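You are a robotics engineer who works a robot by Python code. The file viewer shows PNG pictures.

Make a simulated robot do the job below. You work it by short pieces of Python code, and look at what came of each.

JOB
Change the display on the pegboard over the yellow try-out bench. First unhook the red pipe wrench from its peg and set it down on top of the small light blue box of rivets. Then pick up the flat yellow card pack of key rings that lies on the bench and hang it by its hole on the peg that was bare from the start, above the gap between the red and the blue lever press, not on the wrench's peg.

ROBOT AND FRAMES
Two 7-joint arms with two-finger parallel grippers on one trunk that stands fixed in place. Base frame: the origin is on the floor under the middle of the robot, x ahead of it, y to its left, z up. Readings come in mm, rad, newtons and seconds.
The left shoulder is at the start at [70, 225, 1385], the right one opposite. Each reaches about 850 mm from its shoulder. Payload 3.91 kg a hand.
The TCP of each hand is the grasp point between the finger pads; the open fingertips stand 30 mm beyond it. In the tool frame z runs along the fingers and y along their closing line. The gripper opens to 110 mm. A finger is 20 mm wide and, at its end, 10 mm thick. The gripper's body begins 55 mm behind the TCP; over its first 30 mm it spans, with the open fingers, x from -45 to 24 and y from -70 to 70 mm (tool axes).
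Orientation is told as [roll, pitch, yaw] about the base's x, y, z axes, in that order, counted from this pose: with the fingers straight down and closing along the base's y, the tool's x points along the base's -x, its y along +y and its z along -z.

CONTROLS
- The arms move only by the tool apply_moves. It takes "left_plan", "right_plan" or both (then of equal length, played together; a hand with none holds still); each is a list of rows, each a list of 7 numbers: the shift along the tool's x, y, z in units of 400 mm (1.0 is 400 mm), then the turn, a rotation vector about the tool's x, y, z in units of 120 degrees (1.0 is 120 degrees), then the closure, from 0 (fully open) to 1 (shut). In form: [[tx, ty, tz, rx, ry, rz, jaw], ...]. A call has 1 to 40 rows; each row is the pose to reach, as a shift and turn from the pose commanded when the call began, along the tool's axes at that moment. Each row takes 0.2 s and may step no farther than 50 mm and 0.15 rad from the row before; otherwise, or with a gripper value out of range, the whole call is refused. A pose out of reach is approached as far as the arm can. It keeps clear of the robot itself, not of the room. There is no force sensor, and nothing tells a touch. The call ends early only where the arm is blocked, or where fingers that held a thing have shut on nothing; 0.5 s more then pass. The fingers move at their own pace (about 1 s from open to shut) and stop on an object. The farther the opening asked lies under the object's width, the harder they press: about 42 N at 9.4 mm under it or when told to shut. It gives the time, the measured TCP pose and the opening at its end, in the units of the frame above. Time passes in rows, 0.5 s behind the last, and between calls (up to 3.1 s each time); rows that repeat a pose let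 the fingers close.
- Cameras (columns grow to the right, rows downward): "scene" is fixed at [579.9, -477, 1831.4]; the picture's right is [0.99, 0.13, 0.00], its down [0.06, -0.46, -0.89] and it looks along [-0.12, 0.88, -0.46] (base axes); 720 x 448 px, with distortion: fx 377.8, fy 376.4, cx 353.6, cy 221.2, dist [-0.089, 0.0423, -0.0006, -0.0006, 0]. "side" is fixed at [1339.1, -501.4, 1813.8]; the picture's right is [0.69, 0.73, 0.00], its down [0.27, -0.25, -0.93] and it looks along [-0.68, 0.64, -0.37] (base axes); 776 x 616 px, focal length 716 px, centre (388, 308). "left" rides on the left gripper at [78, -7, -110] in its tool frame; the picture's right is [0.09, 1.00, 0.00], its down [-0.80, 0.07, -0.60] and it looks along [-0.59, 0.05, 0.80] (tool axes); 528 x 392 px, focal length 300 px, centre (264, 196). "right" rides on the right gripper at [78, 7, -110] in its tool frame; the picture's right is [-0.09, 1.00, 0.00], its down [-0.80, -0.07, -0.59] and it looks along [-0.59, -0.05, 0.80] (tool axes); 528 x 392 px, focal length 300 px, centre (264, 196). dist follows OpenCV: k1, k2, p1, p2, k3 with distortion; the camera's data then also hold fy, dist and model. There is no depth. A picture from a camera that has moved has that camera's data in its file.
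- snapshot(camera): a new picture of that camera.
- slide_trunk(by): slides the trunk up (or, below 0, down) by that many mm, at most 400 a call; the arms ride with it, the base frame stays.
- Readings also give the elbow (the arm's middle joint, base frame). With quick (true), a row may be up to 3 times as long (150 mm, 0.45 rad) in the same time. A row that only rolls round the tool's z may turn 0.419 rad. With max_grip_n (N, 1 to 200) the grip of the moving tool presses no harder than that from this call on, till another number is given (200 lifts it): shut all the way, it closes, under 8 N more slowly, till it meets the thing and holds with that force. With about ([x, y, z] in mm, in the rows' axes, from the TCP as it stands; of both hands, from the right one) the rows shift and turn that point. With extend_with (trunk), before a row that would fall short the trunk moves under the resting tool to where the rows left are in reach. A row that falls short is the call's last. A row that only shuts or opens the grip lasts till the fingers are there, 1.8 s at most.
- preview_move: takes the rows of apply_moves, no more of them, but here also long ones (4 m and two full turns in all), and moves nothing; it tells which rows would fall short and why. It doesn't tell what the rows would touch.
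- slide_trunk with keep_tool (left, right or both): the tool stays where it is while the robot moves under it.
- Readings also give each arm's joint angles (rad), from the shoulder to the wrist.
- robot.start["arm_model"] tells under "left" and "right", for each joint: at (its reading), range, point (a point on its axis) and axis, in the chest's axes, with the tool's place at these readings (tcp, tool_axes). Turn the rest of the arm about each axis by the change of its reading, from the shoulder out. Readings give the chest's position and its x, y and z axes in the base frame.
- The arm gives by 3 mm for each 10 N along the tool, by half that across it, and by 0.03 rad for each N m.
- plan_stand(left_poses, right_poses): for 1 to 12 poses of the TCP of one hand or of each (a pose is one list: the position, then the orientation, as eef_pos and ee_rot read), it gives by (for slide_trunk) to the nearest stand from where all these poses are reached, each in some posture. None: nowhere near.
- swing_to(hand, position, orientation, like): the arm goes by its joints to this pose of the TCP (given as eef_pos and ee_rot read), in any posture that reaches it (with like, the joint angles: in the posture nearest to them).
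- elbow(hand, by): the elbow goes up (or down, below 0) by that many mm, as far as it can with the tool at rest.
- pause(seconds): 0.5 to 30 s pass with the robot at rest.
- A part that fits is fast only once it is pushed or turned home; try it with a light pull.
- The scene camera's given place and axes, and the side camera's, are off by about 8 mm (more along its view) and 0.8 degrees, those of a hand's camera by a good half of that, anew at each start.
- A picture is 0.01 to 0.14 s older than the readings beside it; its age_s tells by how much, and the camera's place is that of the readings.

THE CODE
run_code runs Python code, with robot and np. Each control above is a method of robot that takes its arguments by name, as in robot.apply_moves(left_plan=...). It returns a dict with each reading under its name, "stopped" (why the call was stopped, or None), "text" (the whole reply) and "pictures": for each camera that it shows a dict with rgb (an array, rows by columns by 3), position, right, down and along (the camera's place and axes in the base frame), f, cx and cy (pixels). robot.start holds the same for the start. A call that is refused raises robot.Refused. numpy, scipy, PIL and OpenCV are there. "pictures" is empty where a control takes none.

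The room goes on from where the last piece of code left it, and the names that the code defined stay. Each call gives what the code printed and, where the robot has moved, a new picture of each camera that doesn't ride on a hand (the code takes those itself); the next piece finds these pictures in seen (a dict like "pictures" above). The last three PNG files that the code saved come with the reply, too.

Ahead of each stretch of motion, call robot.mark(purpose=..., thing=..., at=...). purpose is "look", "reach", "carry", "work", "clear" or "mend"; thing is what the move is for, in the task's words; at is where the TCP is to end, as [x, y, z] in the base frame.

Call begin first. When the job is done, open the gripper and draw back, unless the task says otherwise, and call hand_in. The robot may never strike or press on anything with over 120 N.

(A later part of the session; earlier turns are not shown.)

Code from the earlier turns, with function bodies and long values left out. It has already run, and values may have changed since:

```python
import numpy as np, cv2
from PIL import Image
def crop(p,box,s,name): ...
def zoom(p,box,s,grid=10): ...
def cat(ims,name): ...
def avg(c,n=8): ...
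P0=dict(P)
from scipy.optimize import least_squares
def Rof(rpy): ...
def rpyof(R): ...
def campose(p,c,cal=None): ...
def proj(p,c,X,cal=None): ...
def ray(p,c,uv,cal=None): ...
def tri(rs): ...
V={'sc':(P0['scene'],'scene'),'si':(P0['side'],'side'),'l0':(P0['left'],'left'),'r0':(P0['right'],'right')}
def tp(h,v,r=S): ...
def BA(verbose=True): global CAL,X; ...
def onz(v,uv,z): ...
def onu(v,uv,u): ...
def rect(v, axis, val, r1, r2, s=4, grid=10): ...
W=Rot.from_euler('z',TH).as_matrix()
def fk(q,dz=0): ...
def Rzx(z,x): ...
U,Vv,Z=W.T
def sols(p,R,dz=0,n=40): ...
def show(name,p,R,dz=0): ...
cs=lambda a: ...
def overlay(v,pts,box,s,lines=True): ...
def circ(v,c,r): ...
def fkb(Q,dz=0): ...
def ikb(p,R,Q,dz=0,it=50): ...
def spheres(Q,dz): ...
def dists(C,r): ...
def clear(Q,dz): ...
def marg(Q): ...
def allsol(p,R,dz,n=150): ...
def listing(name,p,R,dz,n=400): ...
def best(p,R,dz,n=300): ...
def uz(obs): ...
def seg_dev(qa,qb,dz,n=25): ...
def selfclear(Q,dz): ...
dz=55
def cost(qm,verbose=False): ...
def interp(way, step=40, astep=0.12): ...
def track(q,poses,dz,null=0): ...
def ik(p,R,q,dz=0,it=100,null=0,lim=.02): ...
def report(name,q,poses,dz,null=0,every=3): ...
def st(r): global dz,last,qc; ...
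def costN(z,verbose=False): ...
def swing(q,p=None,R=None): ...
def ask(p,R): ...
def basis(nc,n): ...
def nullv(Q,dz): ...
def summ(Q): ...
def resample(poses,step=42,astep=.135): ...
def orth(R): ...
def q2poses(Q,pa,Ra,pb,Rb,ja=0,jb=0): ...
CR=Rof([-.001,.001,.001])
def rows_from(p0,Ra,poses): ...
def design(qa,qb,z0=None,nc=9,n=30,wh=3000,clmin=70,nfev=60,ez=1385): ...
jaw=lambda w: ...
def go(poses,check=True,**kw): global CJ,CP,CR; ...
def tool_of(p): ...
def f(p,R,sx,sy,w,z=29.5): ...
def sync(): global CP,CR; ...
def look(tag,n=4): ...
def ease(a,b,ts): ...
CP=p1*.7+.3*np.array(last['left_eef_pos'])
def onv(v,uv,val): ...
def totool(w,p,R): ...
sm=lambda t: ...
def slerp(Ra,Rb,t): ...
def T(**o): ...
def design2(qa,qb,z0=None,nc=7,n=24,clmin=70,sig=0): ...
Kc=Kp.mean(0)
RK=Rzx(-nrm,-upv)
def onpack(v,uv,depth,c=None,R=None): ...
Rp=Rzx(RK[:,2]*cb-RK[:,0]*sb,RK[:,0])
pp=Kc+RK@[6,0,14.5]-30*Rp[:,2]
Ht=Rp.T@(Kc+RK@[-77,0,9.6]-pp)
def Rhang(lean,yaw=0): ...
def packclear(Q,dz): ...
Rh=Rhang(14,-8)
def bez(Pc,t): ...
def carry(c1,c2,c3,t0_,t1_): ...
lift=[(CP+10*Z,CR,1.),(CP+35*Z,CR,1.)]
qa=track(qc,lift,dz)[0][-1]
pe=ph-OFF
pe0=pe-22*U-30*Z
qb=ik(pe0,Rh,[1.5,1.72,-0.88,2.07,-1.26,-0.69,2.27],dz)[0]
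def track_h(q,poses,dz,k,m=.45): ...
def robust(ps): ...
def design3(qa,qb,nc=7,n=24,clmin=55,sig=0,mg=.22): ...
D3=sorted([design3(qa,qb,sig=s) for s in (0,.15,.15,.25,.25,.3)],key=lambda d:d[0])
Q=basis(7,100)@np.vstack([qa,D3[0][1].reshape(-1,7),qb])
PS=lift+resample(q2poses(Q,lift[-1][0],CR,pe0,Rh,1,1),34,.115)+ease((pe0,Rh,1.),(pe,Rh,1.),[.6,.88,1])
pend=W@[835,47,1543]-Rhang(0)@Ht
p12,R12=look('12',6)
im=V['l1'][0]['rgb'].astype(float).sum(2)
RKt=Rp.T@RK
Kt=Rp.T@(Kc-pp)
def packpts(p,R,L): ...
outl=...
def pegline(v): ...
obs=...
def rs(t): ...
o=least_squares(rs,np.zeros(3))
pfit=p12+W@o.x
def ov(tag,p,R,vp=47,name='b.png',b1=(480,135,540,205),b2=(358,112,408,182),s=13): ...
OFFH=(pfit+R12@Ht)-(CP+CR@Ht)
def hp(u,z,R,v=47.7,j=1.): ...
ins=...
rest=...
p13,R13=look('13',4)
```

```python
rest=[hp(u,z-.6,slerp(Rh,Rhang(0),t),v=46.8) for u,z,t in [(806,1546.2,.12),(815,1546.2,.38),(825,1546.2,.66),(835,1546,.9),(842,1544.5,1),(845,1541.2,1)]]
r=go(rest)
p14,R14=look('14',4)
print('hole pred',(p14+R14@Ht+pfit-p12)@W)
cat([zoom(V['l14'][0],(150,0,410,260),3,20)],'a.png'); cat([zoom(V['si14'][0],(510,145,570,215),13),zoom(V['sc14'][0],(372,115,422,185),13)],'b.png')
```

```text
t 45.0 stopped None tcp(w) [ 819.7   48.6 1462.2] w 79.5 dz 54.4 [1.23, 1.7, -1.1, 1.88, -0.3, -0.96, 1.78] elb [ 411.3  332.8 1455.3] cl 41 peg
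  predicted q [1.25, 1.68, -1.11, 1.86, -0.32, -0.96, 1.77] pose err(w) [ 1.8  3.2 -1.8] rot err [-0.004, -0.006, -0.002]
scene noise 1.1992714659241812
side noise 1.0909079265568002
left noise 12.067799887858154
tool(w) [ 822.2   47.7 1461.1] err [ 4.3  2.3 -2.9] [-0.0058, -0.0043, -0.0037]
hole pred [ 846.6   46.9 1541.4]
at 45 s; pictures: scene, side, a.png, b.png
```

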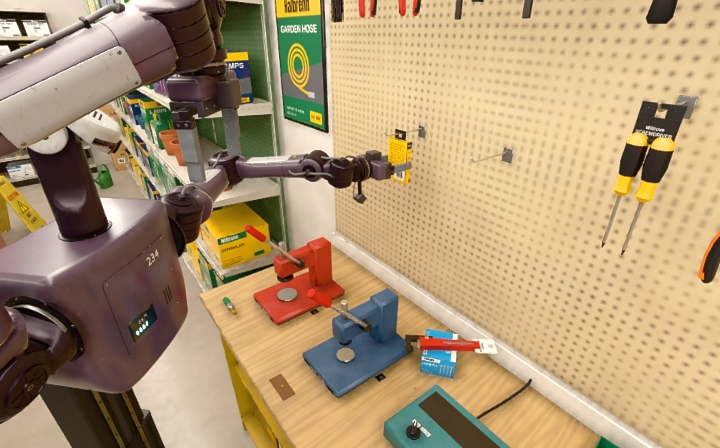

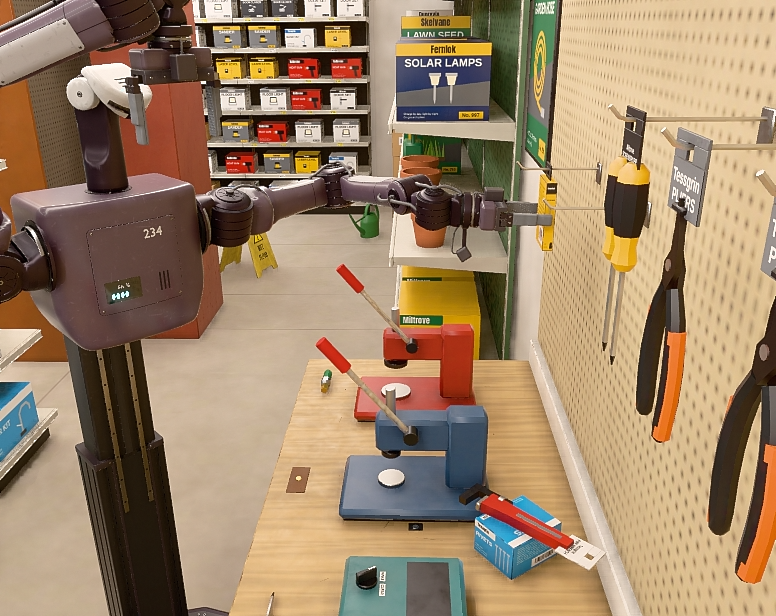

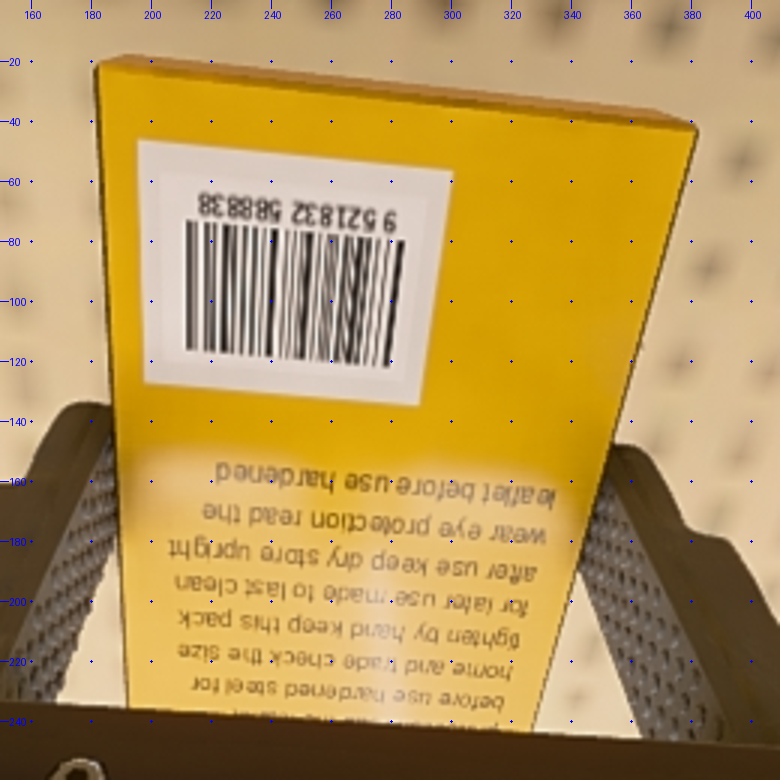

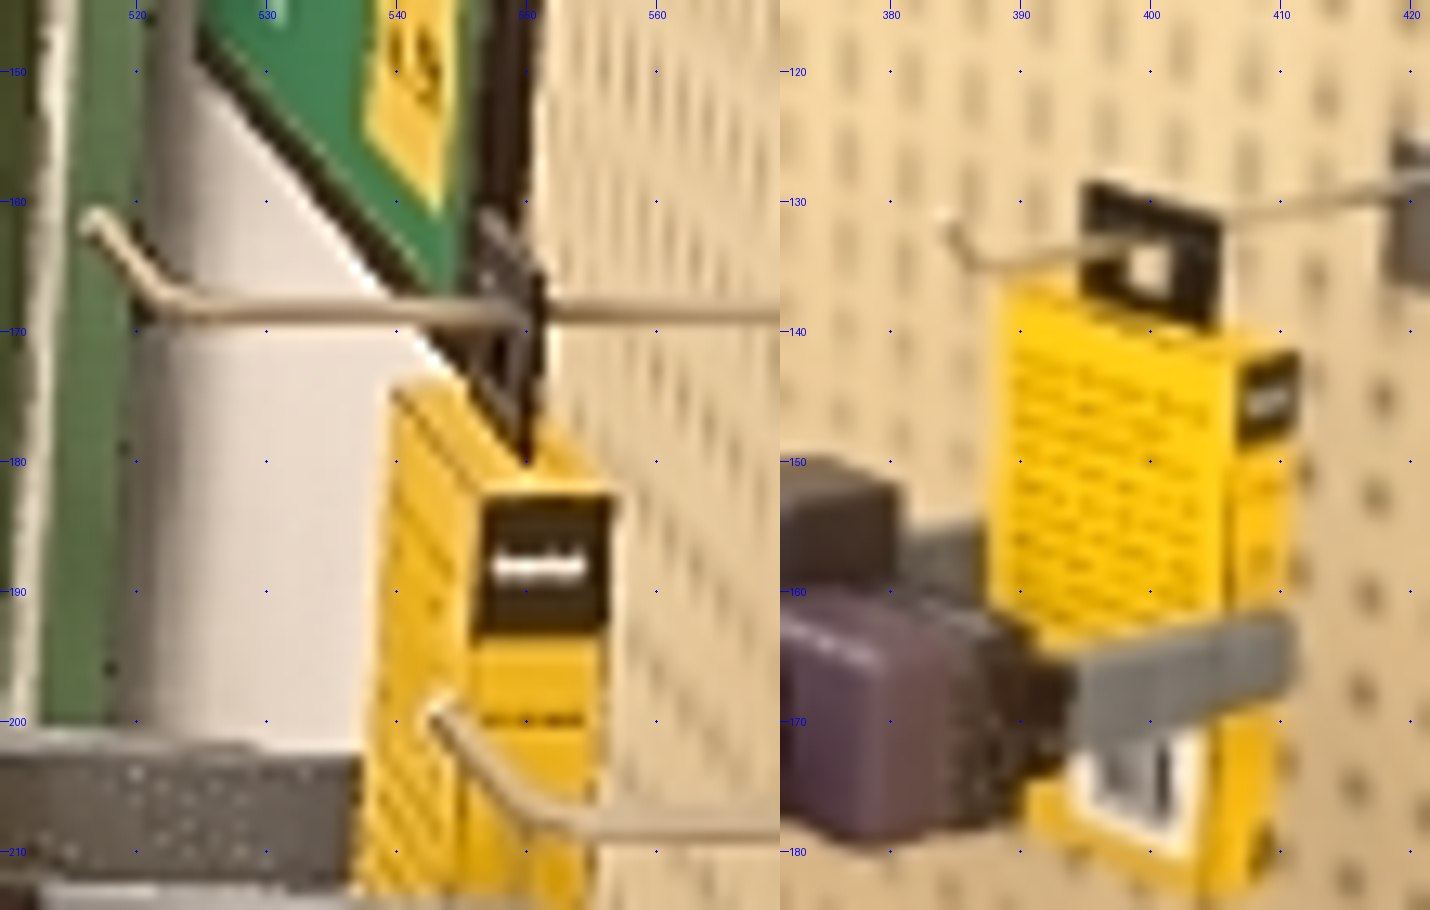

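```python
pr=CP-125*U
ps=[(CP,CR,0.)]+ease((CP,CR,0.),(pr,CR,0.),[.1,.32,.6,.86,1])
report('back',qc,ps,dz,0,5)
robot.mark(purpose='clear',thing='yellow card pack of key rings',at=[float(x) for x in pr])
r=go(ps)
p15,R15=look('15',3)
cat([zoom(V['l15'][0],(0,0,528,300),2.5,40)],'a.png'); cat([zoom(V['si15'][0],(500,145,610,265),7,20),zoom(V['sc15'][0],(360,110,440,200),9,20)],'b.png')
ims=[]
for a,b in (('sc','sc15'),('si','si15')):
    ims.append(Image.fromarray(np.clip(np.abs(V[a][0]['rgb'].astype(float)-V[b][0]['rgb'])*3,0,255).astype(np.uint8)))
cat(ims,'c.png')
```

```text
back 6 min cl 40 peg elbow 122 rlever maxerr 0.001 marg 0.22
   0 [1.24, 1.68, -1.1, 1.86, -0.32, -0.96, 1.78] [ 413.  330. 1453.] [ 818.   45. 1464.] 40 peg 122 0.000
   5 [1.42, 1.83, -1.11, 2.29, -0.9, -1.13, 2.29] [ 377.  358. 1457.] [ 693.   45. 1464.] 138 peg 142 0.000
t 47.9 stopped None tcp(w) [ 697.    47.2 1462.5] w 109.8 dz 54.1 [1.4, 1.84, -1.1, 2.3, -0.88, -1.12, 2.28] elb [ 375.4  358.4 1462. ] cl 139 peg
  predicted q [1.42, 1.83, -1.11, 2.29, -0.9, -1.13, 2.29] pose err(w) [ 4.1  1.8 -1.5] rot err [-0.0, 0.0, -0.002]
scene noise 1.1984214112089286
side noise 1.0901427869877107
left noise 2.471703200216448
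tool(w) [ 695.3   47.2 1461.2] err [ 2.4  1.8 -2.8] [-0.001, 0.0004, -0.0025]
at 48 s; pictures: scene, side, a.png, b.png, c.png
```

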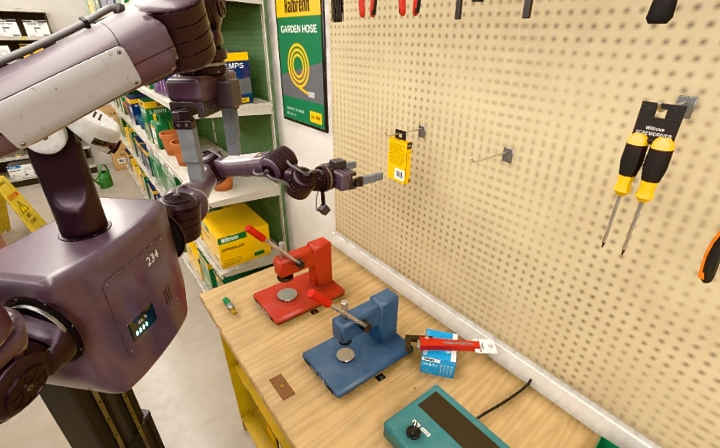

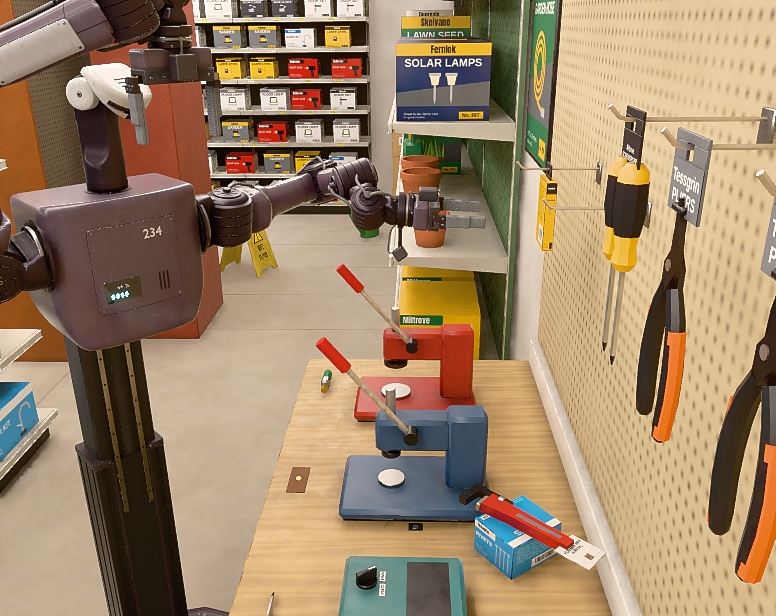

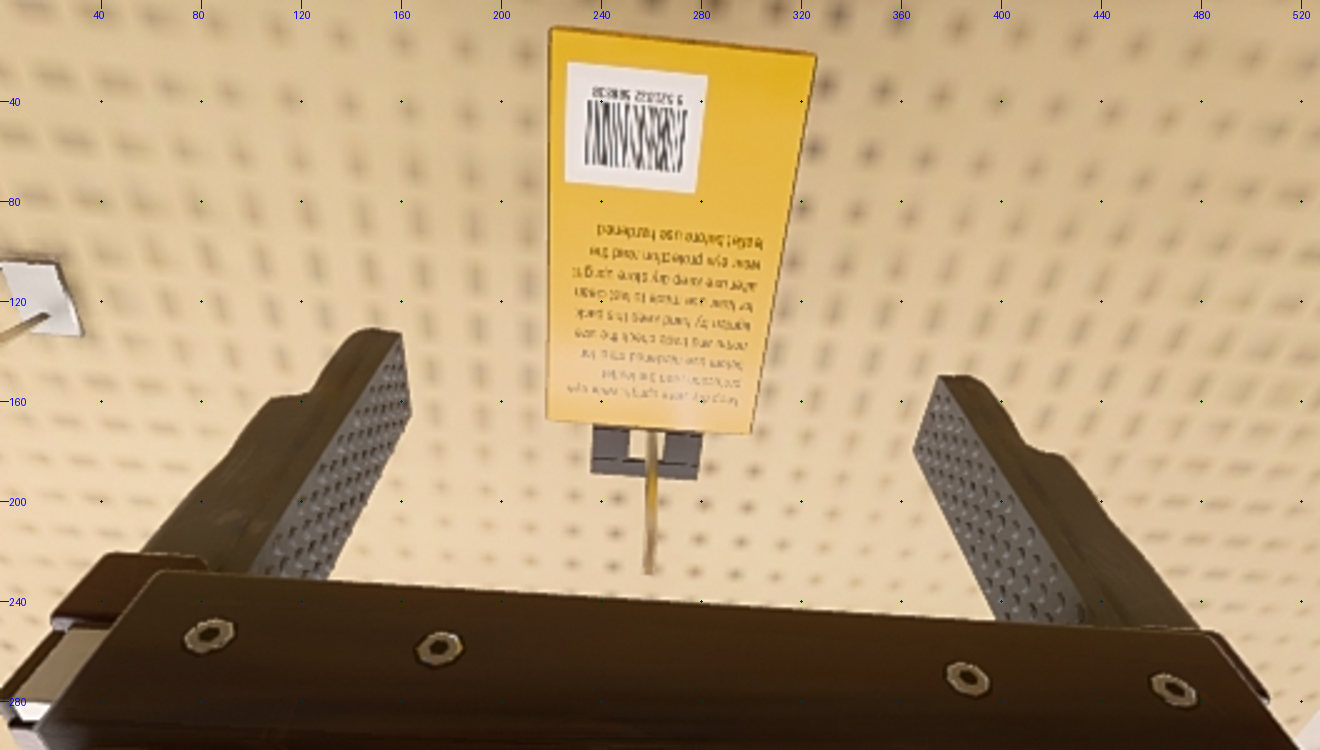

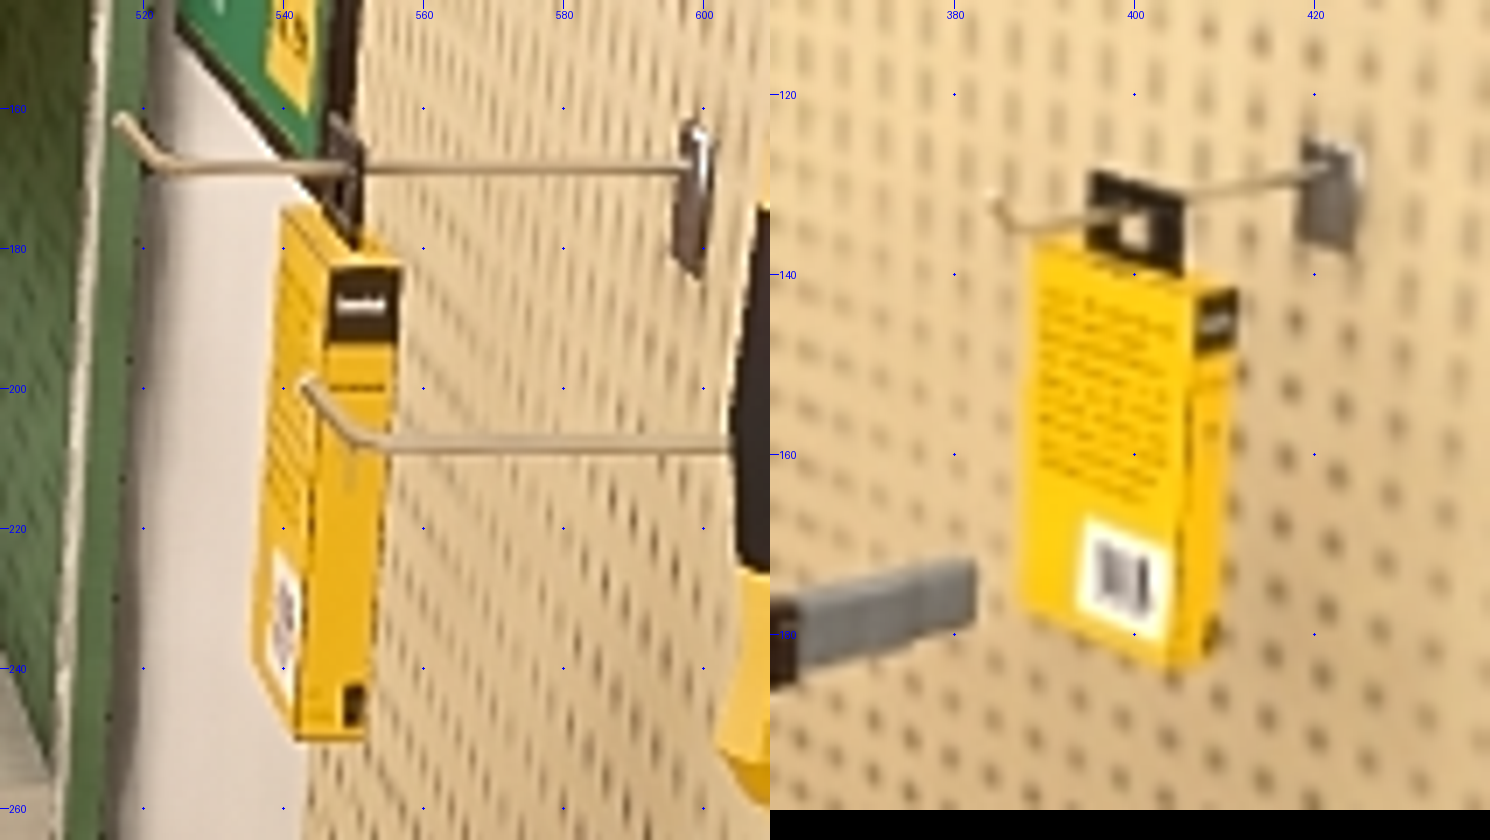

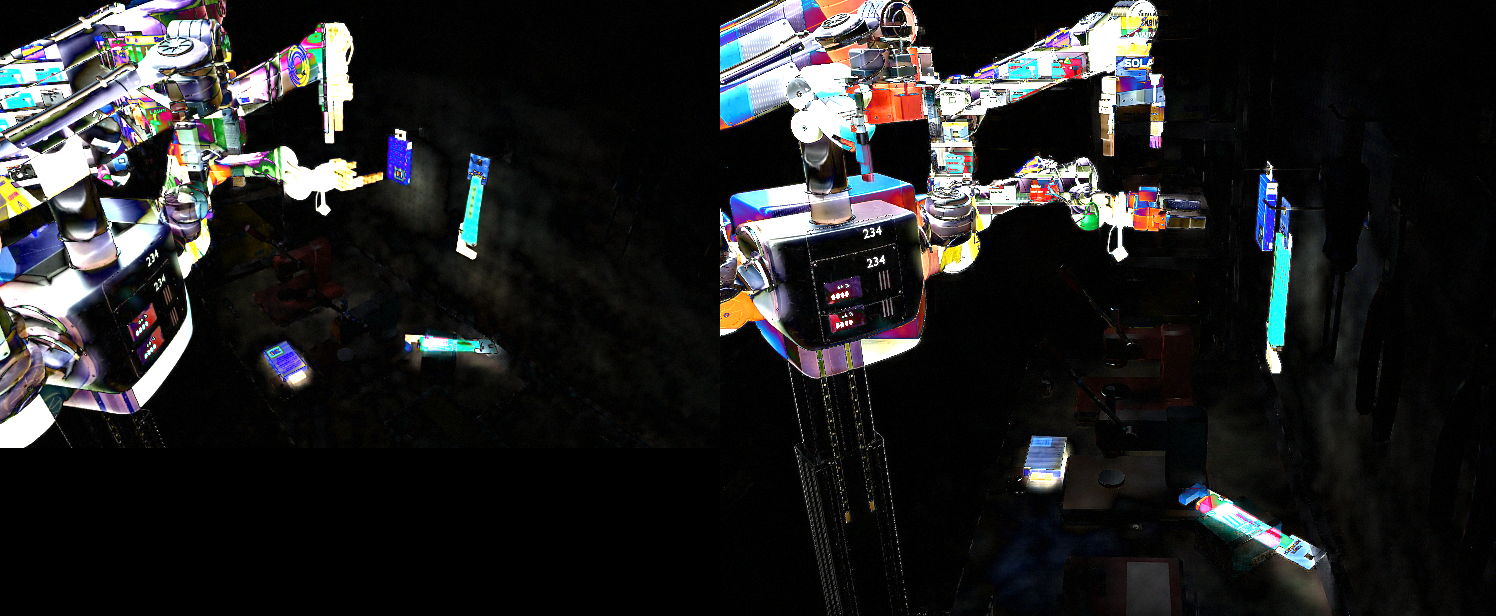

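Request:
hand_in()

```text
Handed in.
```

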